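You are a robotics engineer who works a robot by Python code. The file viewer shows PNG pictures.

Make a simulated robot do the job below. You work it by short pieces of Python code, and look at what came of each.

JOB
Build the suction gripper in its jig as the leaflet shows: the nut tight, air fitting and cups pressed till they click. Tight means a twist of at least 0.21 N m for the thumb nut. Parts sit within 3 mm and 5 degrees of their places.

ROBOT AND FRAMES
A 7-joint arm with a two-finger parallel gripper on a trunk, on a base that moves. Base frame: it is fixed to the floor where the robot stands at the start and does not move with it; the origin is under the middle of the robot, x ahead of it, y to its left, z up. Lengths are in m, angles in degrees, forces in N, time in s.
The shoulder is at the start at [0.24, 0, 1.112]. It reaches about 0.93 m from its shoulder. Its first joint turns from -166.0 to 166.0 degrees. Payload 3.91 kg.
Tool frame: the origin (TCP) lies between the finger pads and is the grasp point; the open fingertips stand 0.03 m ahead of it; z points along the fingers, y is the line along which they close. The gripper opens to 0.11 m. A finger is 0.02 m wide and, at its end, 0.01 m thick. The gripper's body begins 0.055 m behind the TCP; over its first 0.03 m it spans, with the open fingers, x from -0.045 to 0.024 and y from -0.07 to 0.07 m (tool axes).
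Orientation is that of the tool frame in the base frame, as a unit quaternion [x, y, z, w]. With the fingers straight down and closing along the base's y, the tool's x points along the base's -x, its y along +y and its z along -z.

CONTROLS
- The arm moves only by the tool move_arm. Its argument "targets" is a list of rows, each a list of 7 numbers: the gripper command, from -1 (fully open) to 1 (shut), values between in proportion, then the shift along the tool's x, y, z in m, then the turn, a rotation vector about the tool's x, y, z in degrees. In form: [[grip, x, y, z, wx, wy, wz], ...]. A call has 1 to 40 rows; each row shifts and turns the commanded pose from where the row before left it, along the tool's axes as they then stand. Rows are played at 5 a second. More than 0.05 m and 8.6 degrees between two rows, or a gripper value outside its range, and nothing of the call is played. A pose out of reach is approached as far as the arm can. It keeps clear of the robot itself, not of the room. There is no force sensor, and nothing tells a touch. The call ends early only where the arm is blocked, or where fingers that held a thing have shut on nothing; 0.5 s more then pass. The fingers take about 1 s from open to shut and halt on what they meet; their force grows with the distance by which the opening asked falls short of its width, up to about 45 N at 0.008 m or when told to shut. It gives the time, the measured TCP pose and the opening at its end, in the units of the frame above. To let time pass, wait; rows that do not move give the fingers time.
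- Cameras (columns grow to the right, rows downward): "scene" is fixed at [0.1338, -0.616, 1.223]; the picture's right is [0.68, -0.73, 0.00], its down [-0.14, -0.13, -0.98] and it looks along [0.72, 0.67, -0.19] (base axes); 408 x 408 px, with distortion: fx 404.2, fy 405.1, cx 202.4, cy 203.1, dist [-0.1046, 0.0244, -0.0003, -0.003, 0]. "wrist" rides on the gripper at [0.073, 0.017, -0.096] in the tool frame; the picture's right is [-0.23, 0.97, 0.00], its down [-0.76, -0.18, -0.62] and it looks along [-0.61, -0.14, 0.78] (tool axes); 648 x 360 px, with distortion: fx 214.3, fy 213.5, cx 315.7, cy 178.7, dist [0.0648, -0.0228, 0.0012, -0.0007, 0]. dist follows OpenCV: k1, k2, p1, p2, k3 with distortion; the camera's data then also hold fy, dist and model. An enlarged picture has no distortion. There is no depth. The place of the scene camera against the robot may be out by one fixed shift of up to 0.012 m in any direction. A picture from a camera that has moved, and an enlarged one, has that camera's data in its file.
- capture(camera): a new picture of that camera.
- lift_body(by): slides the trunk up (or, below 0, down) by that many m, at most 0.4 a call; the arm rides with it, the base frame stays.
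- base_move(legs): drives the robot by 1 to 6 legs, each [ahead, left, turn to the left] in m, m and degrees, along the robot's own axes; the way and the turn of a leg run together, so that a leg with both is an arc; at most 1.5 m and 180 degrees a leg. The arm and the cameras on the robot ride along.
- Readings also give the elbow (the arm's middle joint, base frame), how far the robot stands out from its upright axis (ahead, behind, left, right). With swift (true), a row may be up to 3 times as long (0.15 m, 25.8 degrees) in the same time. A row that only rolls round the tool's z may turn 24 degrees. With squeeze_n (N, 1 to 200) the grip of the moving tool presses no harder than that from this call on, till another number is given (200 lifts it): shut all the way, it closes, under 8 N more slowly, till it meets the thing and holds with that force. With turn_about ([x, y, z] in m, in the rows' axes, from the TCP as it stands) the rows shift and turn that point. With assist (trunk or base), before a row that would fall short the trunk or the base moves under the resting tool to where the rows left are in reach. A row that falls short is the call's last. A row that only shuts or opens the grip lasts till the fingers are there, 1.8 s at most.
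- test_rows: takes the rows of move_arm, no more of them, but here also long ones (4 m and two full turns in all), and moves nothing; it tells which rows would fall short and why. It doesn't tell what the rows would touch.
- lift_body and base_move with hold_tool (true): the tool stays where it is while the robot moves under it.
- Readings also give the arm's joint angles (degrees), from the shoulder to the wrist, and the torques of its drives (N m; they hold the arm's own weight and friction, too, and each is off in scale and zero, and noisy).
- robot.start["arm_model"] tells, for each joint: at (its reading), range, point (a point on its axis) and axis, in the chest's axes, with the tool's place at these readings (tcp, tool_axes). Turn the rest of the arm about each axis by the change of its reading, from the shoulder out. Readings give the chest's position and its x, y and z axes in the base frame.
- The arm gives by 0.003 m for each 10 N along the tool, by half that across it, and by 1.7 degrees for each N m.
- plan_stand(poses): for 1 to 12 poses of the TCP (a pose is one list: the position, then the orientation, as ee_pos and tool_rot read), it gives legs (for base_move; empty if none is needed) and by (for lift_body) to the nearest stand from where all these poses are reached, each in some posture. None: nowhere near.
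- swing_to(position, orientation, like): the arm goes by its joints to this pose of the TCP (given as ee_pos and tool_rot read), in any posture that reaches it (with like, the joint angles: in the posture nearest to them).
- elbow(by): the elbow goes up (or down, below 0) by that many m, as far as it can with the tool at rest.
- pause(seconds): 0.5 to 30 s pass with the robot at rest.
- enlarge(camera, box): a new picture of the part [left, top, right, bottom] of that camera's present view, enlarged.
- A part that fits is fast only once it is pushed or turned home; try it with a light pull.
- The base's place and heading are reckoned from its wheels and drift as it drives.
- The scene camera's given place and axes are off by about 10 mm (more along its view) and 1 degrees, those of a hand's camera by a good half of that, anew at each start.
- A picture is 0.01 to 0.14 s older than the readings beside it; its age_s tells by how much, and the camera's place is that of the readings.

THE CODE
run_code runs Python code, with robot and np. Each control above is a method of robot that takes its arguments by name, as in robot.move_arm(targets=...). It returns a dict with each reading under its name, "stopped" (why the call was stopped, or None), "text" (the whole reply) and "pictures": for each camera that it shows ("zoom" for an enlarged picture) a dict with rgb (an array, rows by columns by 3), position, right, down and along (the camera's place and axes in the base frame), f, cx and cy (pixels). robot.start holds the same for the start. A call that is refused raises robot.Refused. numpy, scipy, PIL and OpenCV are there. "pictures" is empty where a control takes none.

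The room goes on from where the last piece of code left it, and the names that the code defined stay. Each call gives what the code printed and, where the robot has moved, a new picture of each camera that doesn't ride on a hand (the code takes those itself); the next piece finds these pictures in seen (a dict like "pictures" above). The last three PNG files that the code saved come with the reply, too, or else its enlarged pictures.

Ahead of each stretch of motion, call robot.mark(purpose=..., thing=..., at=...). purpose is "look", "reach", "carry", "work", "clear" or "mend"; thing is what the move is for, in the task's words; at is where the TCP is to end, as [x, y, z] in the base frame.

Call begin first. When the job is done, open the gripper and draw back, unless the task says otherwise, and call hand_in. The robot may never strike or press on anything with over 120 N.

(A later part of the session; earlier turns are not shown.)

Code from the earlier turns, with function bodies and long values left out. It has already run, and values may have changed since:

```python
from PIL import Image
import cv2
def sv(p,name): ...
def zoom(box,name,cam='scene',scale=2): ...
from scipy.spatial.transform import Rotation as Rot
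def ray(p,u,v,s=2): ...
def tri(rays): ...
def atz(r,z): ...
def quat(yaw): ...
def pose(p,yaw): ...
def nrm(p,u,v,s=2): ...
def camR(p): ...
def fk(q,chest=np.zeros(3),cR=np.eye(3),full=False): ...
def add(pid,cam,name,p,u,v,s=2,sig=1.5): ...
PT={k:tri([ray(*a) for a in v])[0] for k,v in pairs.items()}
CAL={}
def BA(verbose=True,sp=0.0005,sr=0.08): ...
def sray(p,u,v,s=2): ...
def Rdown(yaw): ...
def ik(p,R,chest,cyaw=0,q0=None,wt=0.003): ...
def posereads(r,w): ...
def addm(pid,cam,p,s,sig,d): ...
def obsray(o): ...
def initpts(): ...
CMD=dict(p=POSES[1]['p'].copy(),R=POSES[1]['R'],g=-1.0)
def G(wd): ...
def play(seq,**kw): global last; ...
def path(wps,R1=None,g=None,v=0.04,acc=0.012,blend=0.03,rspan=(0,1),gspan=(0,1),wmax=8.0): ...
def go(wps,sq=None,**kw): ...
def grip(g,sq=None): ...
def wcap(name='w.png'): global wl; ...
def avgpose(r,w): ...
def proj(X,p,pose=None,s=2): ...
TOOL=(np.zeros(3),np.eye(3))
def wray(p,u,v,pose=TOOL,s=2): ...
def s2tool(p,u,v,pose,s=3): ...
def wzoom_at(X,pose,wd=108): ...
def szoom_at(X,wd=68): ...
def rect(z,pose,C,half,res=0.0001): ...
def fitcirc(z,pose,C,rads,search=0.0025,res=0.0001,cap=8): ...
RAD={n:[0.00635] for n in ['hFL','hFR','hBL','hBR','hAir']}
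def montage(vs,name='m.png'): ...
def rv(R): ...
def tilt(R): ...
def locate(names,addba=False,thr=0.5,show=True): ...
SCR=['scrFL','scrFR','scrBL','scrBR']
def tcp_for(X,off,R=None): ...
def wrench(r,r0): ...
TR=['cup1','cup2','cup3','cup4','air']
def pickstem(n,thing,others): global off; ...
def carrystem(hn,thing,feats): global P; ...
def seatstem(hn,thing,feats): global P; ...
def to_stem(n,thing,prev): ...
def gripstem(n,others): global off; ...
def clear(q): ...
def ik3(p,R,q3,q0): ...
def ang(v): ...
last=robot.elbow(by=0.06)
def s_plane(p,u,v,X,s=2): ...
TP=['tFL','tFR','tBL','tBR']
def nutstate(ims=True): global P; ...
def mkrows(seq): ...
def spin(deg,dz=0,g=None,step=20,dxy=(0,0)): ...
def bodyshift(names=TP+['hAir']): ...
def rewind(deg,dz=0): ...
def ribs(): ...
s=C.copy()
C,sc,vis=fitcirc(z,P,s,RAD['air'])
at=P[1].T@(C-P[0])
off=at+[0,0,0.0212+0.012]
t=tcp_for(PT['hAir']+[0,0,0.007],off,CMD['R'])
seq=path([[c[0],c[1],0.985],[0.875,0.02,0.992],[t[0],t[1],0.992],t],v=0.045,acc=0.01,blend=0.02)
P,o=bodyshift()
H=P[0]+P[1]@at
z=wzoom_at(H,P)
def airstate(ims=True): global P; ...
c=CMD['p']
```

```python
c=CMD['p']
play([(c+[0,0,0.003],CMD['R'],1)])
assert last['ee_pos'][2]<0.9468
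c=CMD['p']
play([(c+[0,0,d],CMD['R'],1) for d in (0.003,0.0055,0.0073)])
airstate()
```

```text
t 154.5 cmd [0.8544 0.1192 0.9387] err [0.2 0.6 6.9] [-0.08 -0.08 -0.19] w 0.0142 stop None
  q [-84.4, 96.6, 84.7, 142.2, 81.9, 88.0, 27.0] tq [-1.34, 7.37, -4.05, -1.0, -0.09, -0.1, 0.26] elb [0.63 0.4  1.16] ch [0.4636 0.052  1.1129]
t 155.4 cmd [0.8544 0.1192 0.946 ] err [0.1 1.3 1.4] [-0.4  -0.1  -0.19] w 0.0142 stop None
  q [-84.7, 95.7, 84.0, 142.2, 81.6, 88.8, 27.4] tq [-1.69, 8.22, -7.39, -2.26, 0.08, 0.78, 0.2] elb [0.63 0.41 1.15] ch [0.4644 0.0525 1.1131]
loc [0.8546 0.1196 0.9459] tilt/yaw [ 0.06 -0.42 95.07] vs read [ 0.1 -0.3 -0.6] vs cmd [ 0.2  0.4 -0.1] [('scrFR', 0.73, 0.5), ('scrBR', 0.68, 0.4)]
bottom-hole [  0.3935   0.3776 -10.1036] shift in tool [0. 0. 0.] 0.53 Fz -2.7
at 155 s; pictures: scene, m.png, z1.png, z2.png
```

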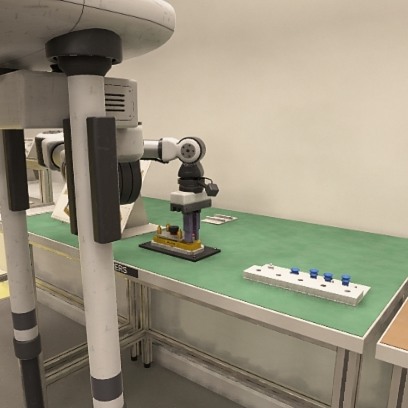

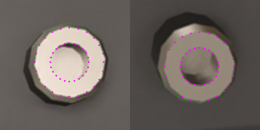

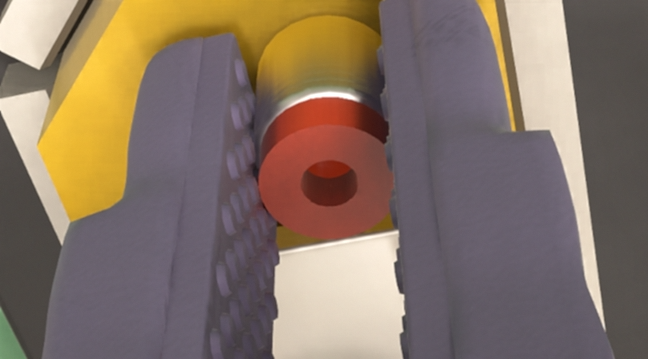

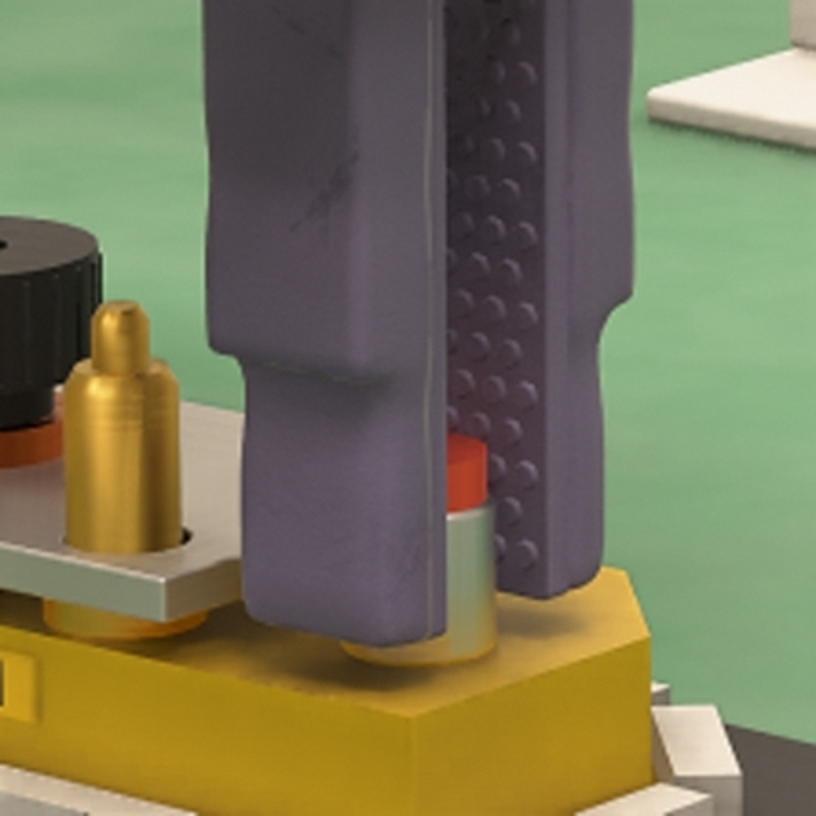

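```python
c=CMD['p']
play([(c-[0,0,d],CMD['R'],1) for d in (0.0018,0.0033)])
airstate(False)
def footprint(c,yaw,op=0.029):
    a=np.radians(yaw);ex=np.array([np.cos(a),np.sin(a)]);ey=np.array([-np.sin(a),np.cos(a)])
    return np.array([c[:2]+ex*x+ey*y*sg for x in np.linspace(-.01,.01,11) for y in np.linspace(op/2,op/2+0.0109,5) for sg in(1,-1)])
ed=(PT['tr3']-PT['tr4'])[:2];ed/=np.linalg.norm(ed);en=np.array([ed[1],-ed[0]])
def cupclear(n,yaw,others,sh=0):
    F=footprint(PT[n][:2]+en*sh,yaw)
    return min([((F-PT['tr4'][:2])@en).min()]+[np.linalg.norm(F-PT[m][:2],axis=1).min()-0.01 for m in others])
ys=np.arange(-30,130,10);print(ys)
for n,oth in [('cup4',['cup3']),('cup2',['cup1','cup3']),('cup3',['cup2']),('cup3',['cup4']),('cup3',[]),('cup2',['cup1']),('cup1',['cup2']),('cup1',[])]:
    print(n,oth,np.round([cupclear(n,y,oth)*1000 for y in ys],1))
zc=zoom([303,262,327,286],'z1.png',scale=2)
zoom([143,208,211,276],'z2.png',scale=2);
```

```text
t 156.0 cmd [0.8544 0.1192 0.9427] err [-0.4 -0.7  1.8] [ 0.16  0.01 -0.11] w 0.0142 stop None
  q [-84.2, 95.8, 84.5, 142.2, 82.1, 88.8, 26.9] tq [-1.92, 8.26, -7.48, -1.77, -0.13, 0.27, 0.23] elb [0.63 0.41 1.15] ch [0.4642 0.0524 1.1133]
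loc [0.8548 0.119  0.9441] tilt/yaw [ 0.    0.06 95.15] vs read [0.7 0.3 0. ] vs cmd [ 0.4 -0.2  1.4] [('scrFR', 0.73, 0.3), ('scrBR', 0.7, 0.1)]
bottom-hole [  0.5537   0.1848 -11.9011] shift in tool [0. 0. 0.] 0.51 Fz -3.0
[-30 -20 -10   0  10  20  30  40  50  60  70  80  90 100 110 120]
cup4 ['cup3'] [ 8.6  4.4  0.8 -0.6  0.6  1.3  0.8 -0.5  0.1  3.3  6.7  6.7  7.5  8.   6.9  6.6]
cup2 ['cup1', 'cup3'] [-1.9 -2.6 -1.2 -0.8 -1.5 -2.8 -1.   2.9  4.3  3.5  2.6  2.6  3.4  3.9  2.8  2.5]
cup3 ['cup2'] [-1.9 -2.6 -1.2 -0.8 -1.5 -2.8 -1.   2.5  0.  -1.6 -2.5 -2.5 -1.7 -1.2 -2.3 -2.6]
cup3 ['cup4'] [ 1.5  4.3  0.8 -0.6  0.6  1.3  0.8 -0.5  0.  -1.6 -2.5 -2.5 -1.7 -1.2 -2.3 -2.6]
cup3 [] [ 1.5  4.3  7.8 11.7 13.3  9.2  5.5  2.5  0.  -1.6 -2.5 -2.5 -1.7 -1.2 -2.3 -2.6]
cup2 ['cup1'] [6.6 9.4 9.2 5.8 4.  4.6 5.7 5.6 4.3 3.5 2.6 2.6 3.4 3.9 2.8 2.5]
cup1 ['cup2'] [-12.3  -9.5  -6.   -2.1  -0.5  -4.6  -8.3 -11.3 -13.7 -15.4 -16.3 -16.3 -15.5 -15.  -16.1 -16.4]
cup1 [] [-12.3  -9.5  -6.   -2.1  -0.5  -4.6  -8.3 -11.3 -13.7 -15.4 -16.3 -16.3 -15.5 -15.  -16.1 -16.4]
at 156 s; pictures: scene, m.png, z1.png, z2.png
```

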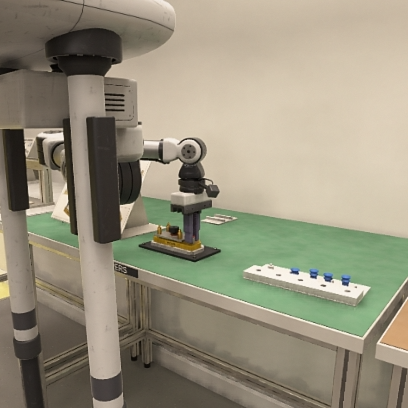

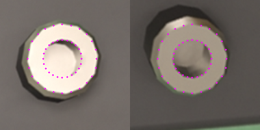

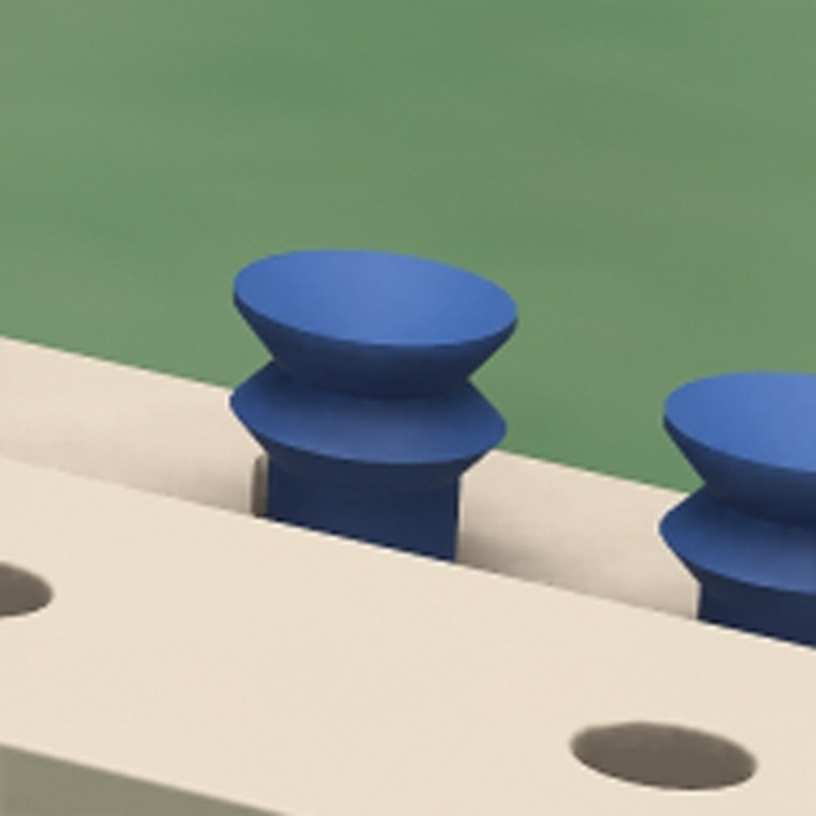

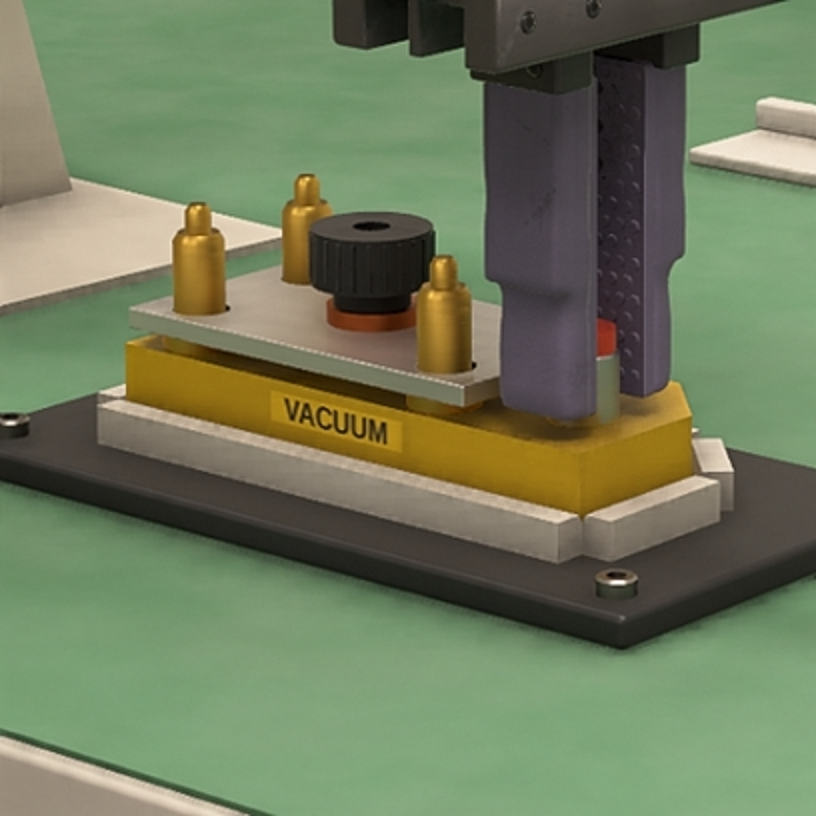

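```python
def to_cup(n,yaw,thing,prev,feats,sh=0,op0=0.029,ztop=1.0):
    global P,CUP
    c=CMD['p'];s=PT[n];t=s[:2]+en*sh
    robot.mark(purpose='clear',thing=prev,at=[float(c[0]),float(c[1]),ztop])
    grip(G(op0))
    robot.mark(purpose='reach',thing=thing,at=[float(t[0]),float(t[1]),0.92])
    seq=path([[c[0],c[1],ztop],[0.89,0.0,ztop],[t[0],t[1],0.975],[t[0],t[1],0.938]],R1=Rdown(yaw),g=G(0.029),rspan=(0.12,0.9),blend=0.022,acc=0.01,v=0.045)
    tr=robot.test_rows(targets=mkrows(seq))['text'];assert tr.startswith('every'),tr
    play(seq)
    P=locate(feats)
    z=wzoom_at(s,P,144);sv(z,'z1.png');CUP,sc,_=fitcirc(z,P,s,[0.01]);print('cup moved',(CUP-s)*1000,sc,'hand-cup',(P[0]-CUP)*1000)
    zoom([143,200,211,268],'z2.png',scale=2)
to_cup('cup4',95.3,'first cup','air fitting',TR[:4])
```

```text
t 156.7 cmd [0.8544 0.1192 0.9427] err [-0.9  0.2  1.9] [ 0.16  0.01 -0.11] w 0.0292 stop None
  q [-84.4, 95.8, 84.4, 142.3, 82.1, 88.8, 27.0] tq [-1.15, 8.03, -6.76, -1.83, -0.16, 0.08, 0.18] elb [0.63 0.41 1.15] ch [0.4641 0.0525 1.1133]
t 160.1 cmd [ 0.9182 -0.2771  0.938 ] err [-2.3 -1.7  2.5] [ 0.16  0.01 -0.11] w 0.0292 stop None
  q [-9.8, 104.3, 95.8, 107.2, 77.9, 80.5, -10.5] tq [-1.38, 11.48, -8.52, -2.41, -0.03, 0.0, 0.17] elb [0.92 0.08 1.2 ] ch [0.4641 0.0525 1.1133]
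loc [ 0.9154 -0.2783  0.9402] tilt/yaw [-0.02  0.1  95.12] vs read [-0.4  0.5  0.1] vs cmd [-2.8 -1.2  2.2] [('cup2', 0.77, 0.9), ('cup3', 0.57, 1.8), ('cup4', 0.69, 0.9)]
cup moved [0.1 0.  0. ] 0.6647681792762183 hand-cup [-2.9099 -1.1854 36.4297]
at 160 s; pictures: scene, m.png, z1.png, z2.png
```

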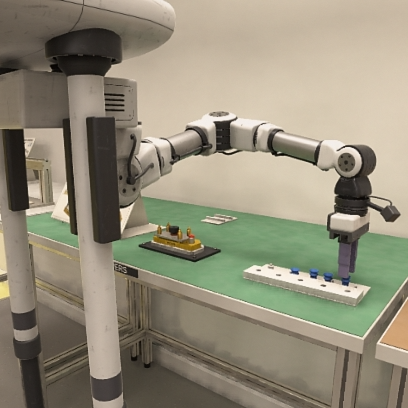

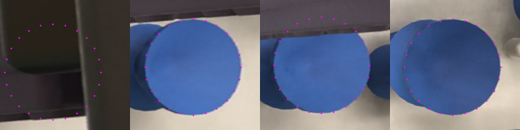

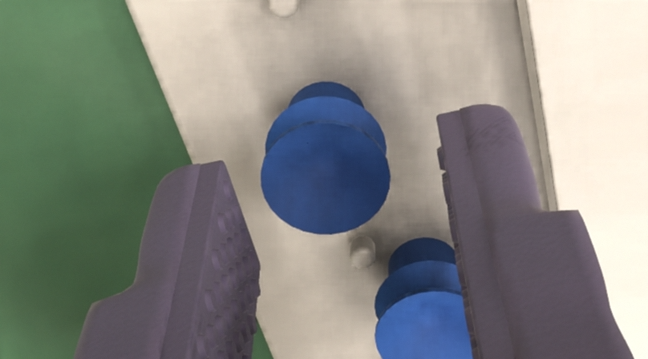

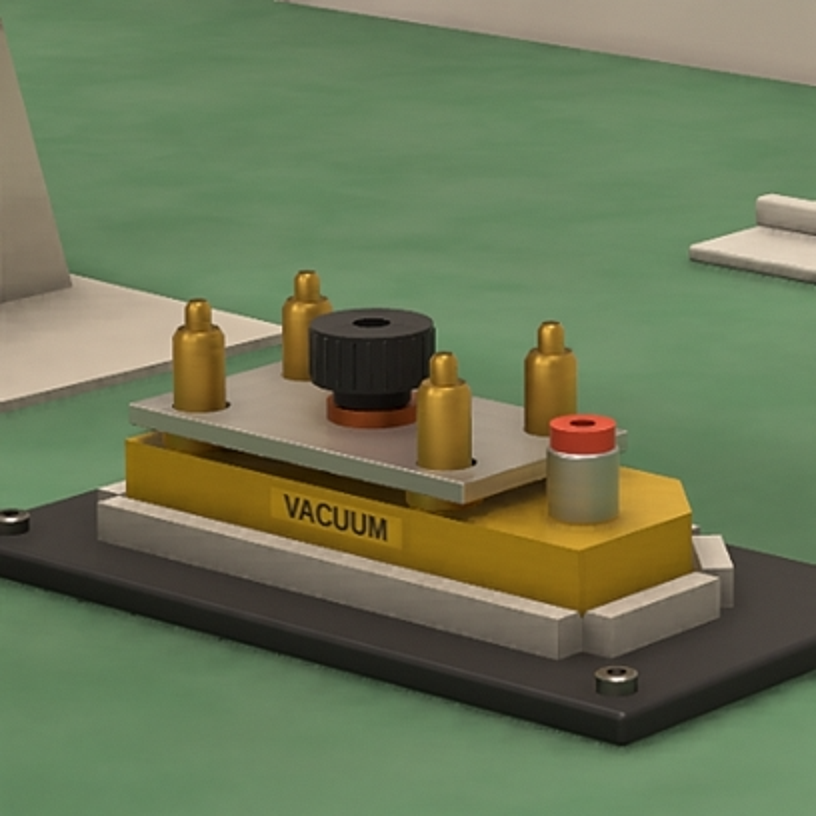

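```python
CMD['R']=Rot.from_euler('z',-0.22,degrees=True)*CMD['R']
def gripcup(feats,sh=0,sq=30):
    global P,ct,off
    CMD['p']=P[0].copy();t=CUP[:2]+en*sh;z0=CMD['p'][2]
    play([(np.array([t[0],t[1],z0+(0.920-z0)*f]),CMD['R'],CMD['g']) for f in (0.12,0.42,0.8,1)])
    P=locate(feats);z=wzoom_at(CUP,P);C,sc,_=fitcirc(z,P,CUP,[0.01]);print('before grip',P[1].T@(C-P[0]))
    grip(1,sq=sq)
    assert 0.016<last['gripper_width']<0.021
    z=wzoom_at(CUP,P);sv(z,'z1.png');C,sc,_=fitcirc(z,P,CUP,[0.01]);ct=P[1].T@(C-P[0]);print('cup top in tool',ct,sc)
    off=ct+[0,0,0.021]
def cupstate(tn,feats,ims=True):
    global P
    P=locate(feats);e=P[0]+P[1]@off-PT[tn]
    H=P[0]+P[1]@ct;z=wzoom_at(H+[0,0,-0.012],P);C,sc,_=fitcirc(z,P,H,[0.01])
    print('bottom-tip',e*1000,'shift in tool',P[1].T@(C-H)*1000,round(sc,2))
    if ims:
        sv(z,'z1.png');zs=szoom_at(PT[tn],36);im=cv2.resize(zs['rgb'],None,fx=1.5,fy=1.5,interpolation=cv2.INTER_CUBIC)
        for X,col in [(PT[tn],(255,0,0)),(P[0]+P[1]@off,(0,255,255))]:
            u,v=proj(X,zs,None,1.5)[0];cv2.circle(im,(int(round(u)),int(round(v))),2,col,-1)
        Image.fromarray(im).save('z2.png')
    return e
def carrycup(tn,yaw,thing,h):
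    R=Rdown(yaw);t=tcp_for(PT[tn]+[0,0,h],off,R);c=CMD['p']
    robot.mark(purpose='carry',thing=thing,at=[float(t[0]),float(t[1]),0.973])
    seq=path([[c[0],c[1],0.975],[0.895,0.0,1.015],[t[0],t[1],1.022],t],R1=R,rspan=(0.1,0.9),v=0.045,acc=0.01,blend=0.02)
    tr=robot.test_rows(targets=mkrows(seq))['text'];assert tr.startswith('every'),tr
    play(seq)
gripcup(TR[:4])
carrycup('tBL',18,'first cup',0.018)
P,o=bodyshift(TP)
for n in TP:
    if o[n][1]>0.55: PT[n]=o[n][0]
e=cupstate('tBL',SCR)
```

```text
t 161.3 cmd [ 0.9183 -0.2771  0.92  ] err [ 1.2  2.  -0.5] [0.   0.   0.11] w 0.0292 stop None
  q [-9.8, 102.8, 97.8, 107.0, 79.9, 79.0, -10.3] tq [-1.14, 11.37, -8.47, -1.85, -0.09, 0.04, 0.19] elb [0.92 0.08 1.19] ch [0.4641 0.0525 1.1133]
loc [ 0.9196 -0.2762  0.9192] tilt/yaw [ 0.06  0.01 95.15] vs read [-0.4 -0.3 -0.6] vs cmd [ 1.3  0.9 -0.8] [('cup2', 0.6, 0.4), ('cup4', 0.69, 0.2)]
before grip [0.0007 0.0015 0.0154]
t 162.5 cmd [ 0.9183 -0.2771  0.92  ] err [ 1.2  1.9 -0.5] [ 0.01 -0.16  0.11] w 0.0182 stop None
  q [-9.8, 102.8, 97.8, 107.0, 79.9, 79.0, -10.3] tq [-1.51, 11.49, -8.19, -2.14, -0.07, 0.04, 0.2] elb [0.92 0.08 1.19] ch [0.4641 0.0525 1.1133]
cup top in tool [ 0.     -0.0001  0.0154] 0.5115149214818453
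t 166.2 cmd [0.8704 0.2291 0.9975] err [ 2.2  0.2 -2.4] [ 0.02 -0.11 -0.05] w 0.0182 stop None
  q [-95.8, 96.7, 77.5, 130.4, 76.8, 94.9, 126.3] tq [-1.37, 8.68, -7.56, -1.96, -0.11, 0.02, 0.21] elb [0.56 0.41 1.16] ch [0.4636 0.0522 1.1122]
loc [0.8726 0.2297 0.9953] tilt/yaw [ 0.12  0.03 17.9 ] vs read [-0.1 -0.  -0. ] vs cmd [ 2.2  0.5 -2.1] [('scrFL', 0.77, 0.1), ('scrFR', 0.88, 0.6), ('scrBL', 0.69, 1.1), ('scrBR', 0.71, 1.2)]
   tFL [0.7 0.3 0. ] 0.86
   tFR [0.7 0.2 0. ] 0.84
   tBL [1.  0.3 0. ] 0.62
   tBR [0.5 0.  0. ] 0.77
loc [0.8726 0.2297 0.9953] tilt/yaw [ 0.12  0.03 17.9 ] vs read [-0.1 -0.  -0. ] vs cmd [ 2.2  0.5 -2.1] [('scrFL', 0.77, 0.1), ('scrFR', 0.87, 0.6), ('scrBL', 0.67, 1.1), ('scrBR', 0.7, 1.2)]
bottom-tip [ 1.2994  0.2538 15.8516] shift in tool [-0.1903 -0.0615  0.0004] 0.59
at 166 s; pictures: scene, m.png, z1.png, z2.png
```

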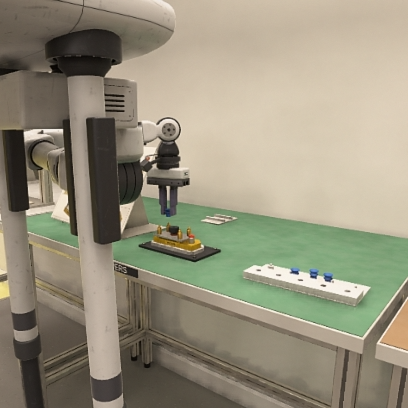

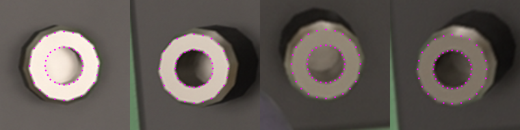

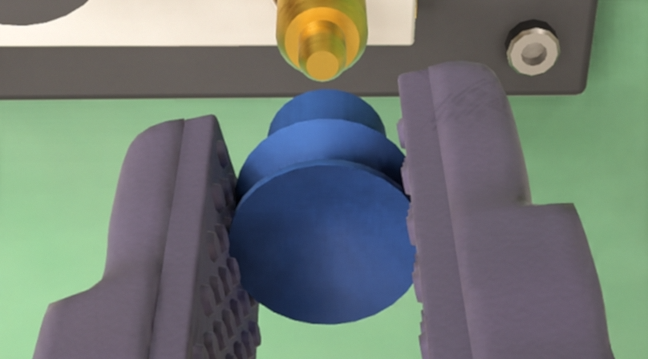

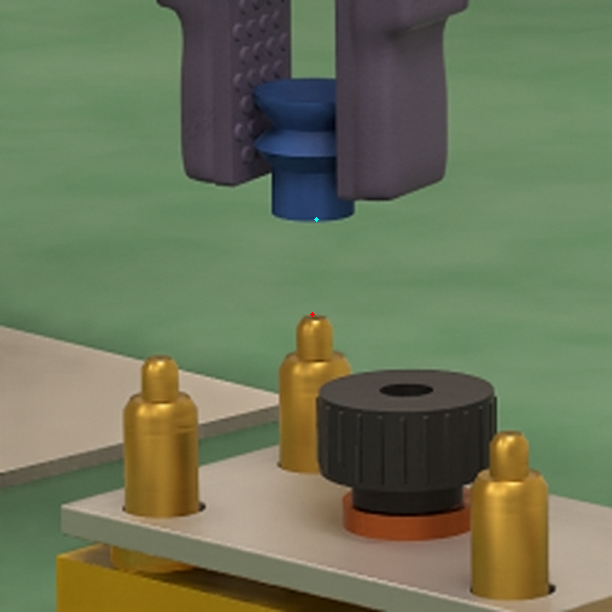

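```python
zs=szoom_at(PT['tBL'],36);H=P[0]+P[1]@ct;z=wzoom_at(H+[0,0,-0.012],P)
co=P[0]+P[1]@CAL['Ht']
def unit(v): return v/np.linalg.norm(v)
for n,uv in [('tBL',(315,318)),('tFL',(160,358)),('tFR',(510,434))]:
    X,er=tri([(co,unit(PT[n]-co)),sray(zs,*uv,1.5)]);print(n,X,(X-PT[n])*1000,er)
for nme,uv in [('bottom',(313.5,210)),('bl',(272,210)),('br',(355,210)),('rimL',(254,93)),('belL',(256,143))]:
    print(nme,P[1].T@(s_plane(zs,*uv,H,1.5)-P[0]))
for hh in [0.019,0.020,0.021]:
    print(hh,'near edge of foot in tool',atz(wray(z,326,89,TOOL,1),ct[2]+hh))
print('bellows near edge',atz(wray(z,325,119,TOOL,1),ct[2]+0.0085),'top edges',atz(wray(z,325,164,TOOL,1),ct[2]),atz(wray(z,325,324,TOOL,1),ct[2]))
Image.fromarray(zs['rgb'][30:250,140:280]).resize((560,880),Image.BICUBIC).save('z1.png')
```

```text
tBL [0.8719 0.2293 0.9422] [ 0.5106 -0.0056 -0.8113] [0.1, 0.1]
tFL [0.8358 0.2262 0.9423] [ 0.2798 -0.0321 -0.7395] [0.1, 0.1]
tFR [0.8422 0.1504 0.9422] [ 0.3435 -0.4741 -0.8068] [0.1, 0.1]
bottom [0.0003 0.0002 0.0349]
bl [0.0038 0.0061 0.0348]
br [-0.0032 -0.0057  0.035 ]
rimL [0.0051 0.0084 0.015 ]
belL [0.005  0.0082 0.0234]
0.019 near edge of foot in tool [0.0075 0.0018 0.0344]
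0.02 near edge of foot in tool [0.007  0.0017 0.0354]
0.021 near edge of foot in tool [0.0065 0.0016 0.0364]
bellows near edge [0.0098 0.0021 0.0239] top edges [0.0097 0.002  0.0154] [-0.0099 -0.0025  0.0154]
at 166 s; pictures: z1.png
```

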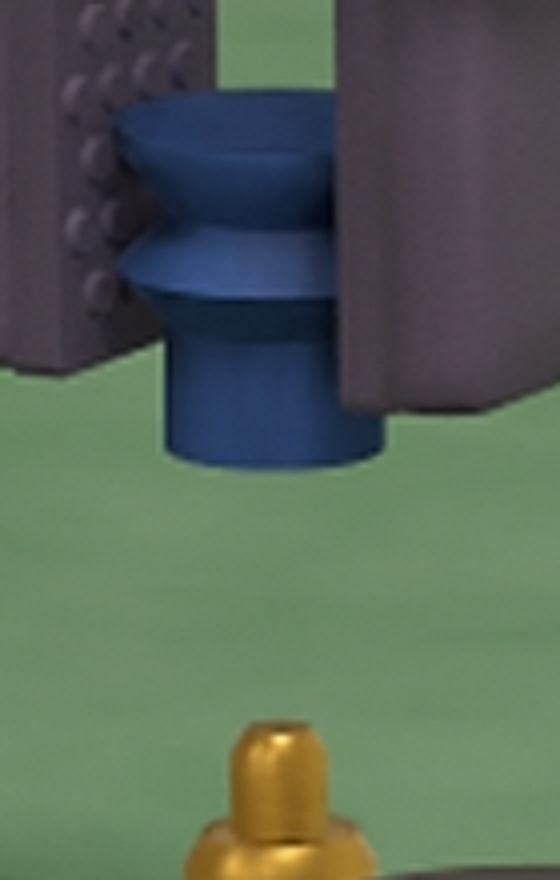

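```python
for n in TP: PT[n]=atz((co,unit(PT[n]-co)),0.9424)
ct=ct+[-0.0001,0,0];off=np.array([0.0002,0.0001,0.0353])
e=P[0]+P[1]@off-PT['tBL'];print(e)
go([CMD['p']-[e[0]+0.0002,e[1]-0.0002,e[2]-0.0012]],acc=0.005)
e=cupstate('tBL',SCR+['tFL','tFR','tBR'])
```

```text
[0.0007 0.0004 0.0176]
t 167.3 cmd [0.8694 0.229  0.981 ] err [ 0.8  0.5 -0.3] [ 0.02 -0.11 -0.05] w 0.0182 stop None
  q [-96.1, 95.7, 79.6, 131.4, 78.9, 93.9, 126.0] tq [-1.65, 8.42, -7.32, -1.61, 0.01, -0.02, 0.2] elb [0.56 0.41 1.15] ch [0.4636 0.0523 1.1122]
loc [0.8707 0.2293 0.9798] tilt/yaw [ 0.13  0.04 17.94] vs read [ 0.3 -0.2 -0.2] vs cmd [ 1.2  0.3 -1.3] [('scrFL', 0.78, 0.3), ('scrFR', 0.88, 0.4), ('scrBL', 0.7, 0.9), ('scrBR', 0.7, 1.5), ('tFL', 0.85, 0.1), ('tFR', 0.81, 0.3), ('tBR', 0.76, 0.3)]
bottom-tip [-1.1681 -0.0077  2.075 ] shift in tool [-0.0951 -0.0308  0.0002] 0.59
at 167 s; pictures: scene, m.png, z1.png, z2.png
```

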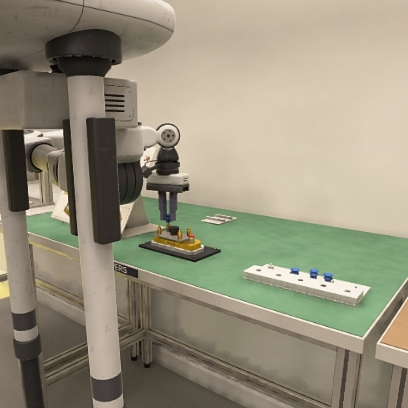

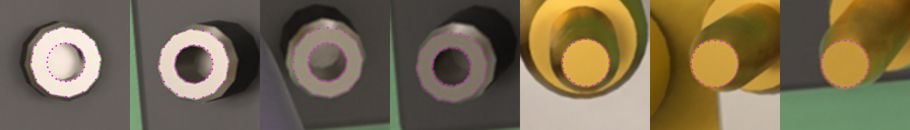

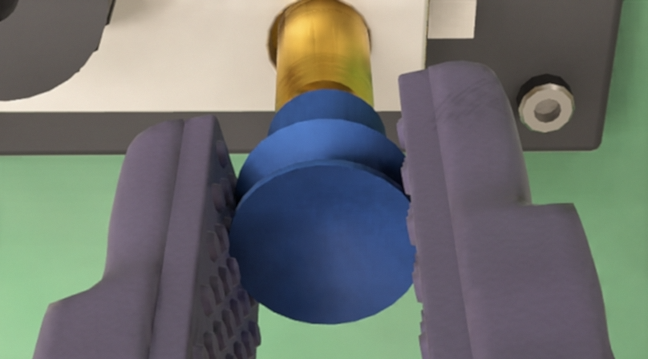

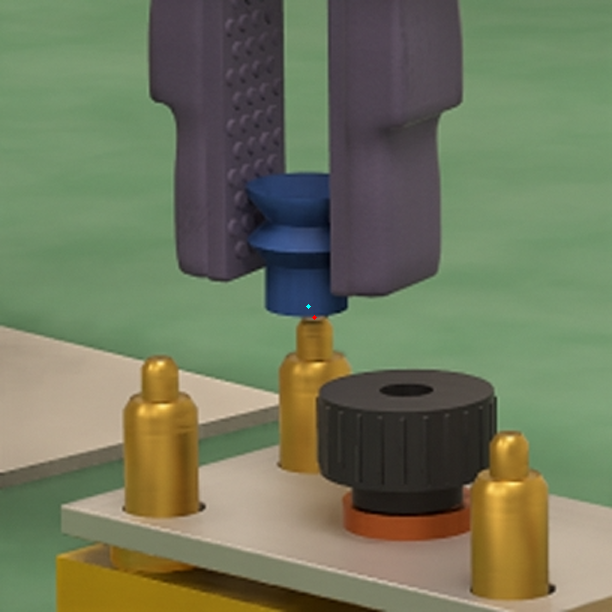

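```python
c=CMD['p']+[0.0012,-0.0002,0]
play([(c-[0,0,d],CMD['R'],1) for d in (0.0005,0.0015,0.003,0.005)])
e=cupstate('tBL',SCR+['tFL','tFR','tBR'])
```

```text
t 168.3 cmd [0.8706 0.2288 0.976 ] err [ 2.9  1.7 -0.7] [ 0.02 -0.11 -0.05] w 0.0182 stop None
  q [-95.9, 95.3, 80.4, 131.4, 79.7, 93.5, 126.0] tq [-1.26, 8.62, -7.49, -1.34, -0.05, 0.05, 0.23] elb [0.56 0.41 1.15] ch [0.4636 0.0522 1.1122]
loc [0.8722 0.2292 0.9741] tilt/yaw [ 0.13  0.02 17.91] vs read [-0.2 -0.8 -0.5] vs cmd [ 1.6  0.5 -1.9] [('scrFL', 0.77, 0.6), ('scrFR', 0.87, 0.4), ('scrBL', 0.71, 1.0), ('scrBR', 0.68, 1.3), ('tFL', 0.84, 0.5), ('tFR', 0.81, 0.6), ('tBR', 0.72, 0.1)]
bottom-tip [ 0.3678 -0.0861 -3.5946] shift in tool [-0.0952 -0.0307  0.0002] 0.57
at 168 s; pictures: scene, m.png, z1.png, z2.png
```

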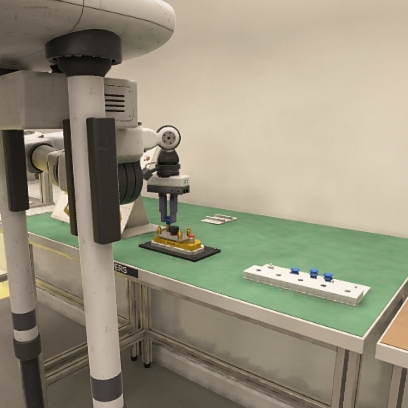

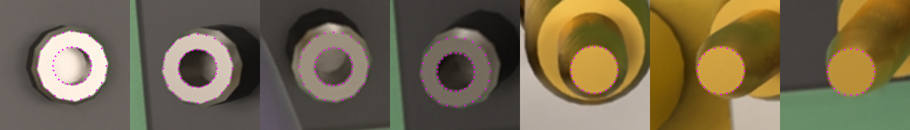

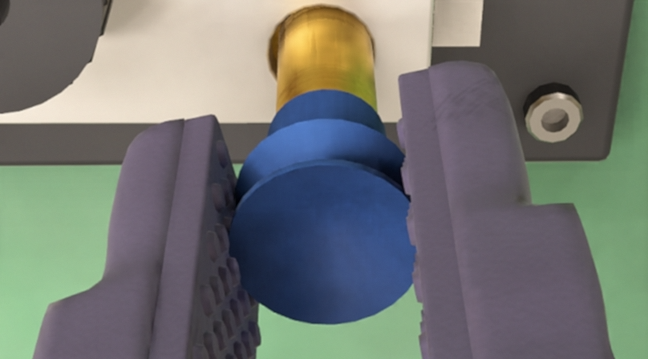

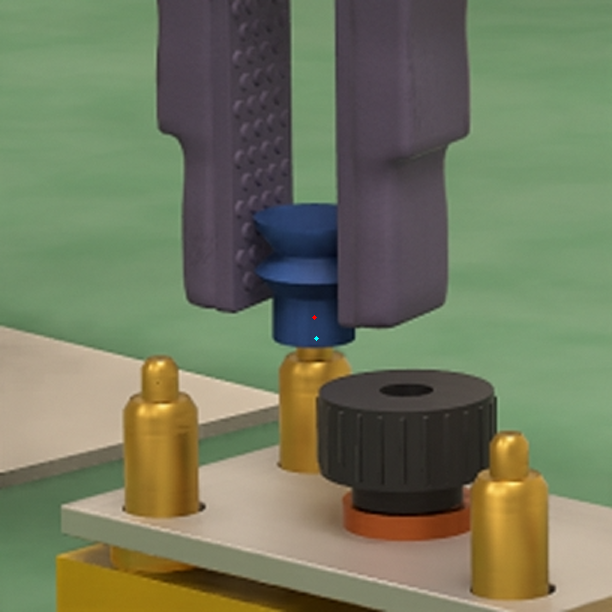

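```python
robot.mark(purpose='work',thing='first cup',at=[0.872,0.229,0.9707])
c=CMD['p'];ZN=c[2]-(0.007+e[2])
play([(c-[0,0,d],CMD['R'],1) for d in (0.002,0.0045,0.007,0.009,0.0098)],squeeze_n=40)
e=cupstate('tBL',SCR+['tFL','tFR','tBR'])
```

```text
t 169.4 cmd [0.8706 0.2288 0.9662] err [0.3 0.7 6.1] [ 0.04 -0.23 -0.17] w 0.0181 stop None
  q [-95.9, 95.0, 81.0, 131.5, 80.4, 93.2, 126.0] tq [-0.69, 6.2, -2.14, -0.72, 0.04, -0.07, 0.16] elb [0.56 0.42 1.15] ch [0.4635 0.0529 1.1128]
loc [0.8721 0.2292 0.971 ] tilt/yaw [ 0.31  0.03 17.94] vs read [ 0.9  0.  -0.8] vs cmd [1.5 0.5 4.7] [('scrFL', 0.77, 0.4), ('scrFR', 0.87, 0.4), ('scrBL', 0.71, 1.0), ('scrBR', 0.71, 1.3), ('tFL', 0.84, 0.5), ('tFR', 0.82, 0.2), ('tBR', 0.72, 0.2)]
bottom-tip [ 0.441  -0.0691 -6.7076] shift in tool [-0.0951 -0.0308  0.0005] 0.56
at 169 s; pictures: scene, m.png, z1.png, z2.png
```

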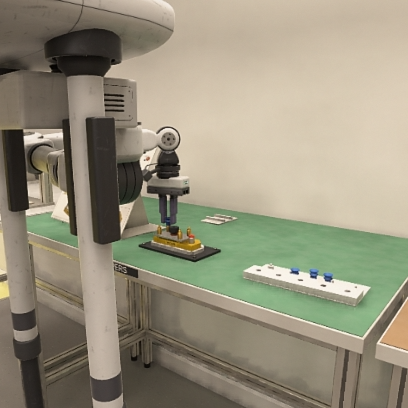

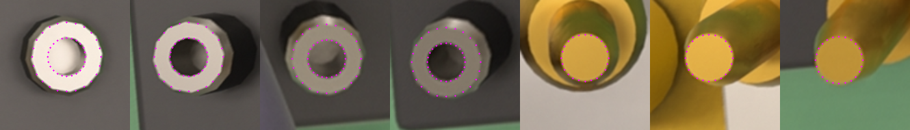

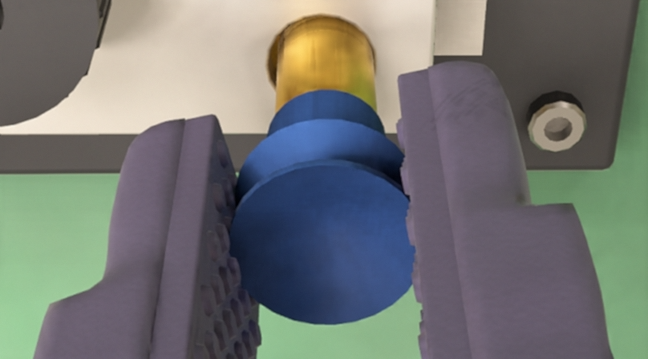

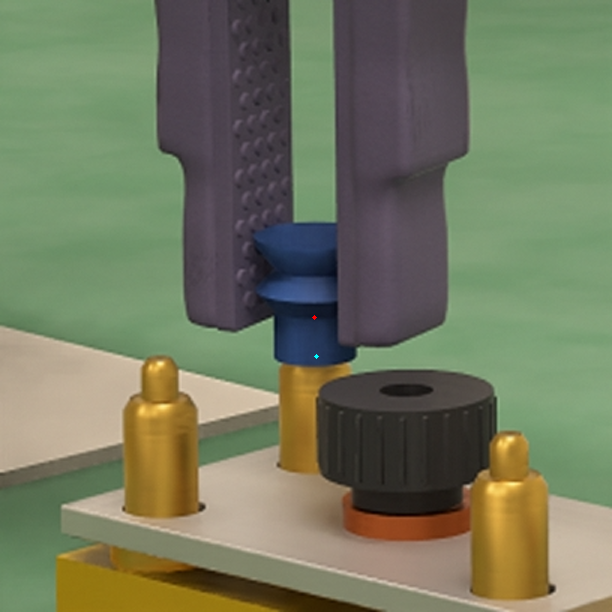

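```python
ZN+=0.0003
c=CMD['p'];dz=ZN+0.0022-c[2]
play([(c+[0,0,dz*f],CMD['R'],1) for f in (0.35,0.7,0.9,1)])
e=cupstate('tBL',SCR)
```

```text
t 170.5 cmd [0.8706 0.2288 0.9751] err [ 1.1  0.2 -2.6] [ 0.13 -0.1  -0.17] w 0.0181 stop None
  q [-95.9, 95.2, 80.6, 131.5, 80.0, 93.4, 125.9] tq [-1.08, 10.25, -8.94, -2.29, 0.17, 0.21, 0.16] elb [0.56 0.41 1.15] ch [0.4655 0.0524 1.112 ]
loc [0.8725 0.2288 0.9725] tilt/yaw [ 0.14  0.08 17.94] vs read [ 0.1 -0.  -0.2] vs cmd [ 1.9  0.1 -2.7] [('scrFL', 0.75, 0.3), ('scrFR', 0.88, 0.6), ('scrBL', 0.72, 0.3), ('scrBR', 0.71, 1.1)]
bottom-tip [ 0.6498 -0.4126 -5.2276] shift in tool [-0.0951 -0.0308  0.0002] 0.56
at 171 s; pictures: scene, m.png, z1.png, z2.png
```

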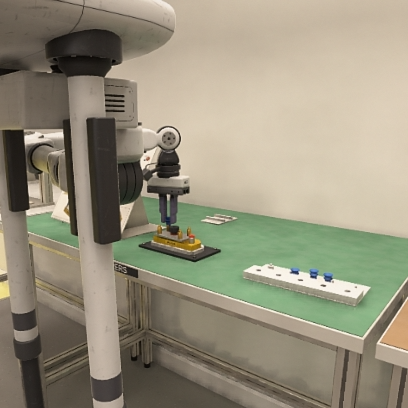

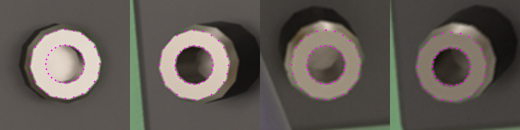

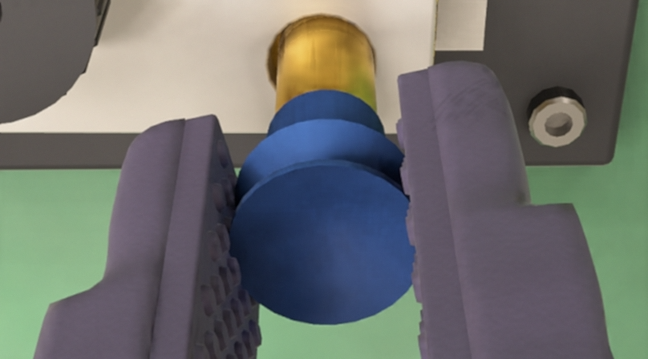

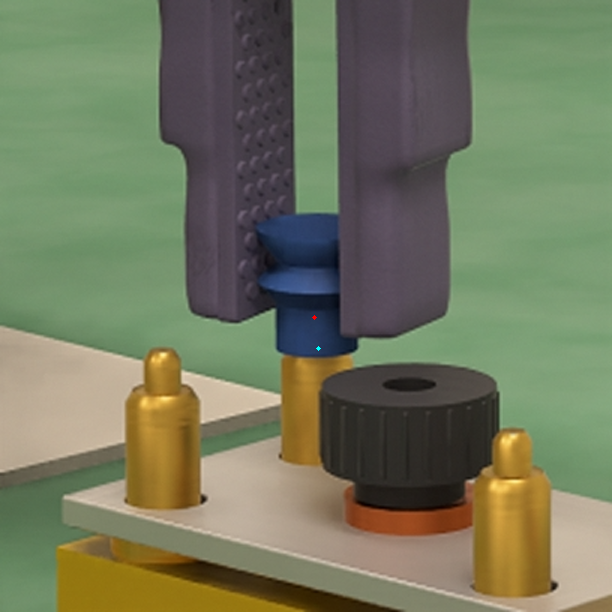

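```python
def setback():
    c=CMD['p'];play([(c-[0,0,d],CMD['R'],1) for d in (0.0016,0.0028)])
setback()
CMD['p']=CMD['p']+[0.0013,0.0005,-0.0012]
to_cup('cup2',50,'second cup','first cup',TR[:3],op0=0.027,ztop=1.014)
```

```text
t 171.1 cmd [0.8706 0.2288 0.9723] err [ 1.1  0.7 -0.2] [-0.08 -0.24  0.06] w 0.0181 stop None
  q [-96.0, 95.1, 80.8, 131.6, 80.2, 93.2, 125.9] tq [-1.19, 7.98, -7.4, -0.75, -0.5, 0.04, 0.14] elb [0.56 0.41 1.15] ch [0.4653 0.0526 1.1123]
t 172.0 cmd [0.8719 0.2293 0.9711] err [-0.2 -0.1  1. ] [-0.36  0.06 -0.05] w 0.0272 stop None
  q [-95.9, 95.0, 80.8, 131.3, 79.9, 93.3, 126.1] tq [-0.75, 9.21, -7.57, -2.28, -0.2, 0.14, 0.23] elb [0.56 0.41 1.15] ch [0.4652 0.0524 1.1122]
t 175.6 cmd [ 0.9058 -0.2085  0.938 ] err [-0.4  0.8  0.2] [ 0.06  0.15 -0.2 ] w 0.0272 stop None
  q [-21.6, 103.6, 93.3, 118.1, 79.3, 80.6, 35.1] tq [-1.71, 9.94, -7.99, -2.0, -0.03, 0.0, 0.17] elb [0.9  0.15 1.19] ch [0.4653 0.0524 1.1122]
loc [ 0.9056 -0.208   0.9376] tilt/yaw [-0.11 -0.06 49.92] vs read [-0.2 -0.2 -0.2] vs cmd [-0.3  0.5 -0.4] [('cup1', 0.62, 0.7), ('cup2', 0.64, 1.4), ('cup3', 0.69, 2.1)]
cup moved [0.2 0.1 0. ] 0.6380457739118724 hand-cup [-0.4829  0.4139 33.816 ]
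at 176 s; pictures: scene, m.png, z1.png, z2.png
```

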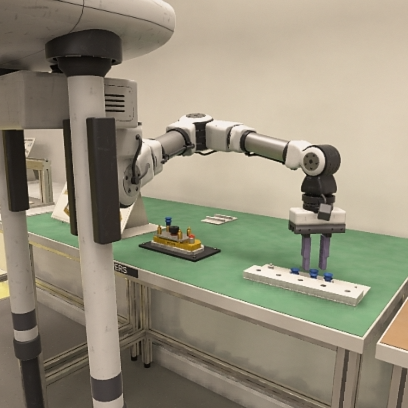

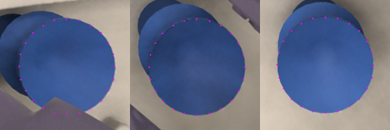

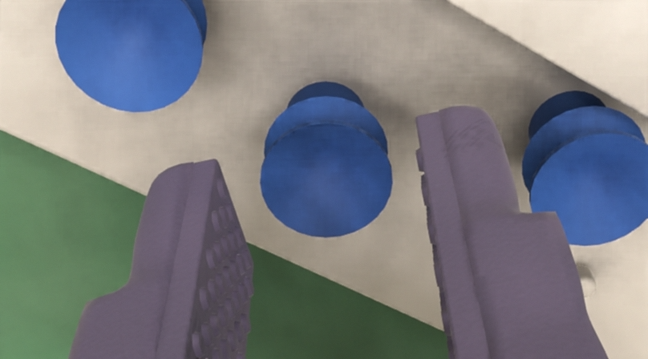

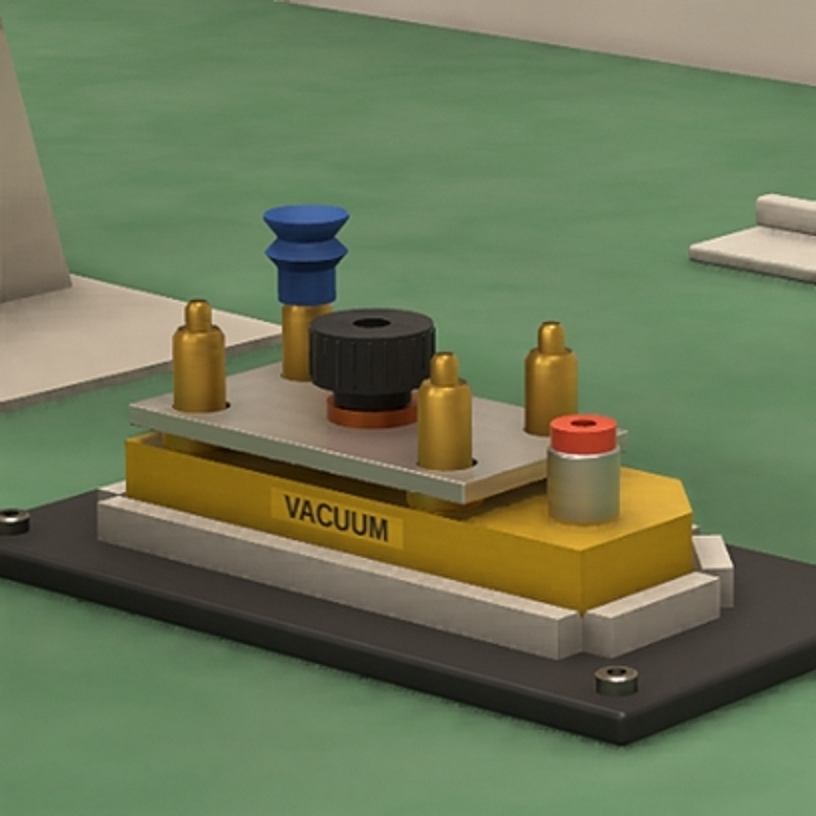

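```python
def gripcup(feats,sh=0,sq=35):
    global P,ct,off
    CMD['p']=CMD['p']+0.7*(P[0]-CMD['p']);t=CUP[:2]+en*sh;z0=CMD['p'][2]
    play([(np.array([t[0],t[1],z0+(0.920-z0)*f]),CMD['R'],CMD['g']) for f in (0.12,0.42,0.8,1)])
    P=locate(feats);z=wzoom_at(CUP,P);C,sc,_=fitcirc(z,P,CUP,[0.01]);print('before grip',P[1].T@(C-P[0]))
    grip(1,sq=sq)
    assert 0.016<last['gripper_width']<0.021
    z=wzoom_at(CUP,P);sv(z,'z1.png');C,sc,_=fitcirc(z,P,CUP,[0.01]);ct=P[1].T@(C-P[0]);print('cup top in tool',ct,sc)
    off=ct+[0.0002,0.0001,0.020]
def refresh(vis,tn):
    P,o=bodyshift(vis);good=[n for n in vis if o[n][1]>0.6]
    A=[];b=[];c0=PT['studtop'][:2]
    for n in good:
        r=PT[n][:2]-c0;d=(o[n][0]-PT[n])[:2];A+=[[1,0,-r[1]],[0,1,r[0]]];b+=list(d)
    A.append([0,0,0.03]);b.append(0)
    x=np.linalg.lstsq(np.array(A),np.array(b),rcond=None)[0];print('body shift',x[:2]*1000,np.degrees(x[2]))
    for n in TP+['airJ','nutJ']:
        r=PT[n][:2]-c0;PT[n]=PT[n]+[x[0]-x[2]*r[1],x[1]+x[2]*r[0],0]
PT['airJ']=np.array([0.8545,0.1194,0.9301]);RAD['airJ']=[0.007];PT['nutJ']=np.array([0.8566,0.1897,0.9392]);RAD['nutJ']=[0.0043,0.014]
gripcup(TR[:3])
carrycup('tBR',-8,'second cup',0.0045)
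refresh(['tFL','tFR'],'tBR')
e=cupstate('tBR',SCR+['tFL','tFR'])
```

```text
t 176.8 cmd [ 0.906  -0.2084  0.92  ] err [ 0.4 -0.1  2.5] [ 0.06  0.15 -0.2 ] w 0.0272 stop None
  q [-21.1, 102.5, 95.3, 118.1, 81.2, 79.5, 34.7] tq [-1.66, 9.95, -8.01, -2.15, -0.03, -0.05, 0.26] elb [0.9  0.15 1.19] ch [0.4652 0.0524 1.1122]
loc [ 0.906  -0.2092  0.9211] tilt/yaw [-0.09 -0.05 49.9 ] vs read [-0.8 -0.3 -0.5] vs cmd [-0.  -0.8  1.1] [('cup1', 0.56, 1.1), ('cup2', 0.68, 1.5), ('cup3', 0.67, 2.1)]
before grip [-0.0007  0.0005  0.0174]
t 177.9 cmd [ 0.906  -0.2084  0.92  ] err [0.5 0.  2.4] [ 0.06  0.15 -0.2 ] w 0.0183 stop None
  q [-21.1, 102.5, 95.3, 118.1, 81.3, 79.5, 34.7] tq [-1.44, 10.4, -8.0, -1.95, -0.11, 0.0, 0.21] elb [0.9  0.15 1.19] ch [0.4652 0.0524 1.1122]
cup top in tool [-0.0005 -0.      0.0174] 0.5451185327289877
t 181.1 cmd [0.8776 0.1534 0.9843] err [1.3 0.6 0.5] [-0.1   0.24 -0.02] w 0.0182 stop None
  q [-86.1, 96.3, 78.2, 135.2, 77.0, 93.9, 138.0] tq [-0.68, 8.48, -7.1, -2.33, -0.01, 0.0, 0.17] elb [0.62 0.41 1.16] ch [0.4652 0.0525 1.1121]
loc [0.8787 0.1544 0.984 ] tilt/yaw [-0.23  0.01 -8.08] vs read [-0.5  0.6 -0.7] vs cmd [ 1.1  1.  -0.3] [('scrFR', 0.83, 0.7), ('scrBL', 0.59, 0.8), ('scrBR', 0.73, 1.2)]
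   tFL [ 0.1 -0.3  0. ] 0.86
   tFR [ 0.2 -0.1  0. ] 0.87
body shift [ 0.1486 -0.18  ] 0.066997784851647
loc [0.8787 0.1543 0.9841] tilt/yaw [-0.23  0.03 -8.08] vs read [-0.5  0.6 -0.5] vs cmd [ 1.1  0.9 -0.2] [('scrFR', 0.84, 0.7), ('scrBL', 0.61, 0.8), ('scrBR', 0.73, 1.4), ('tFL', 0.85, 0.6), ('tFR', 0.86, 0.8)]
bottom-tip [0.7344 1.105  4.3227] shift in tool [-0.099   0.0141 -0.0004] 0.55
at 181 s; pictures: scene, m.png, z1.png, z2.png
```

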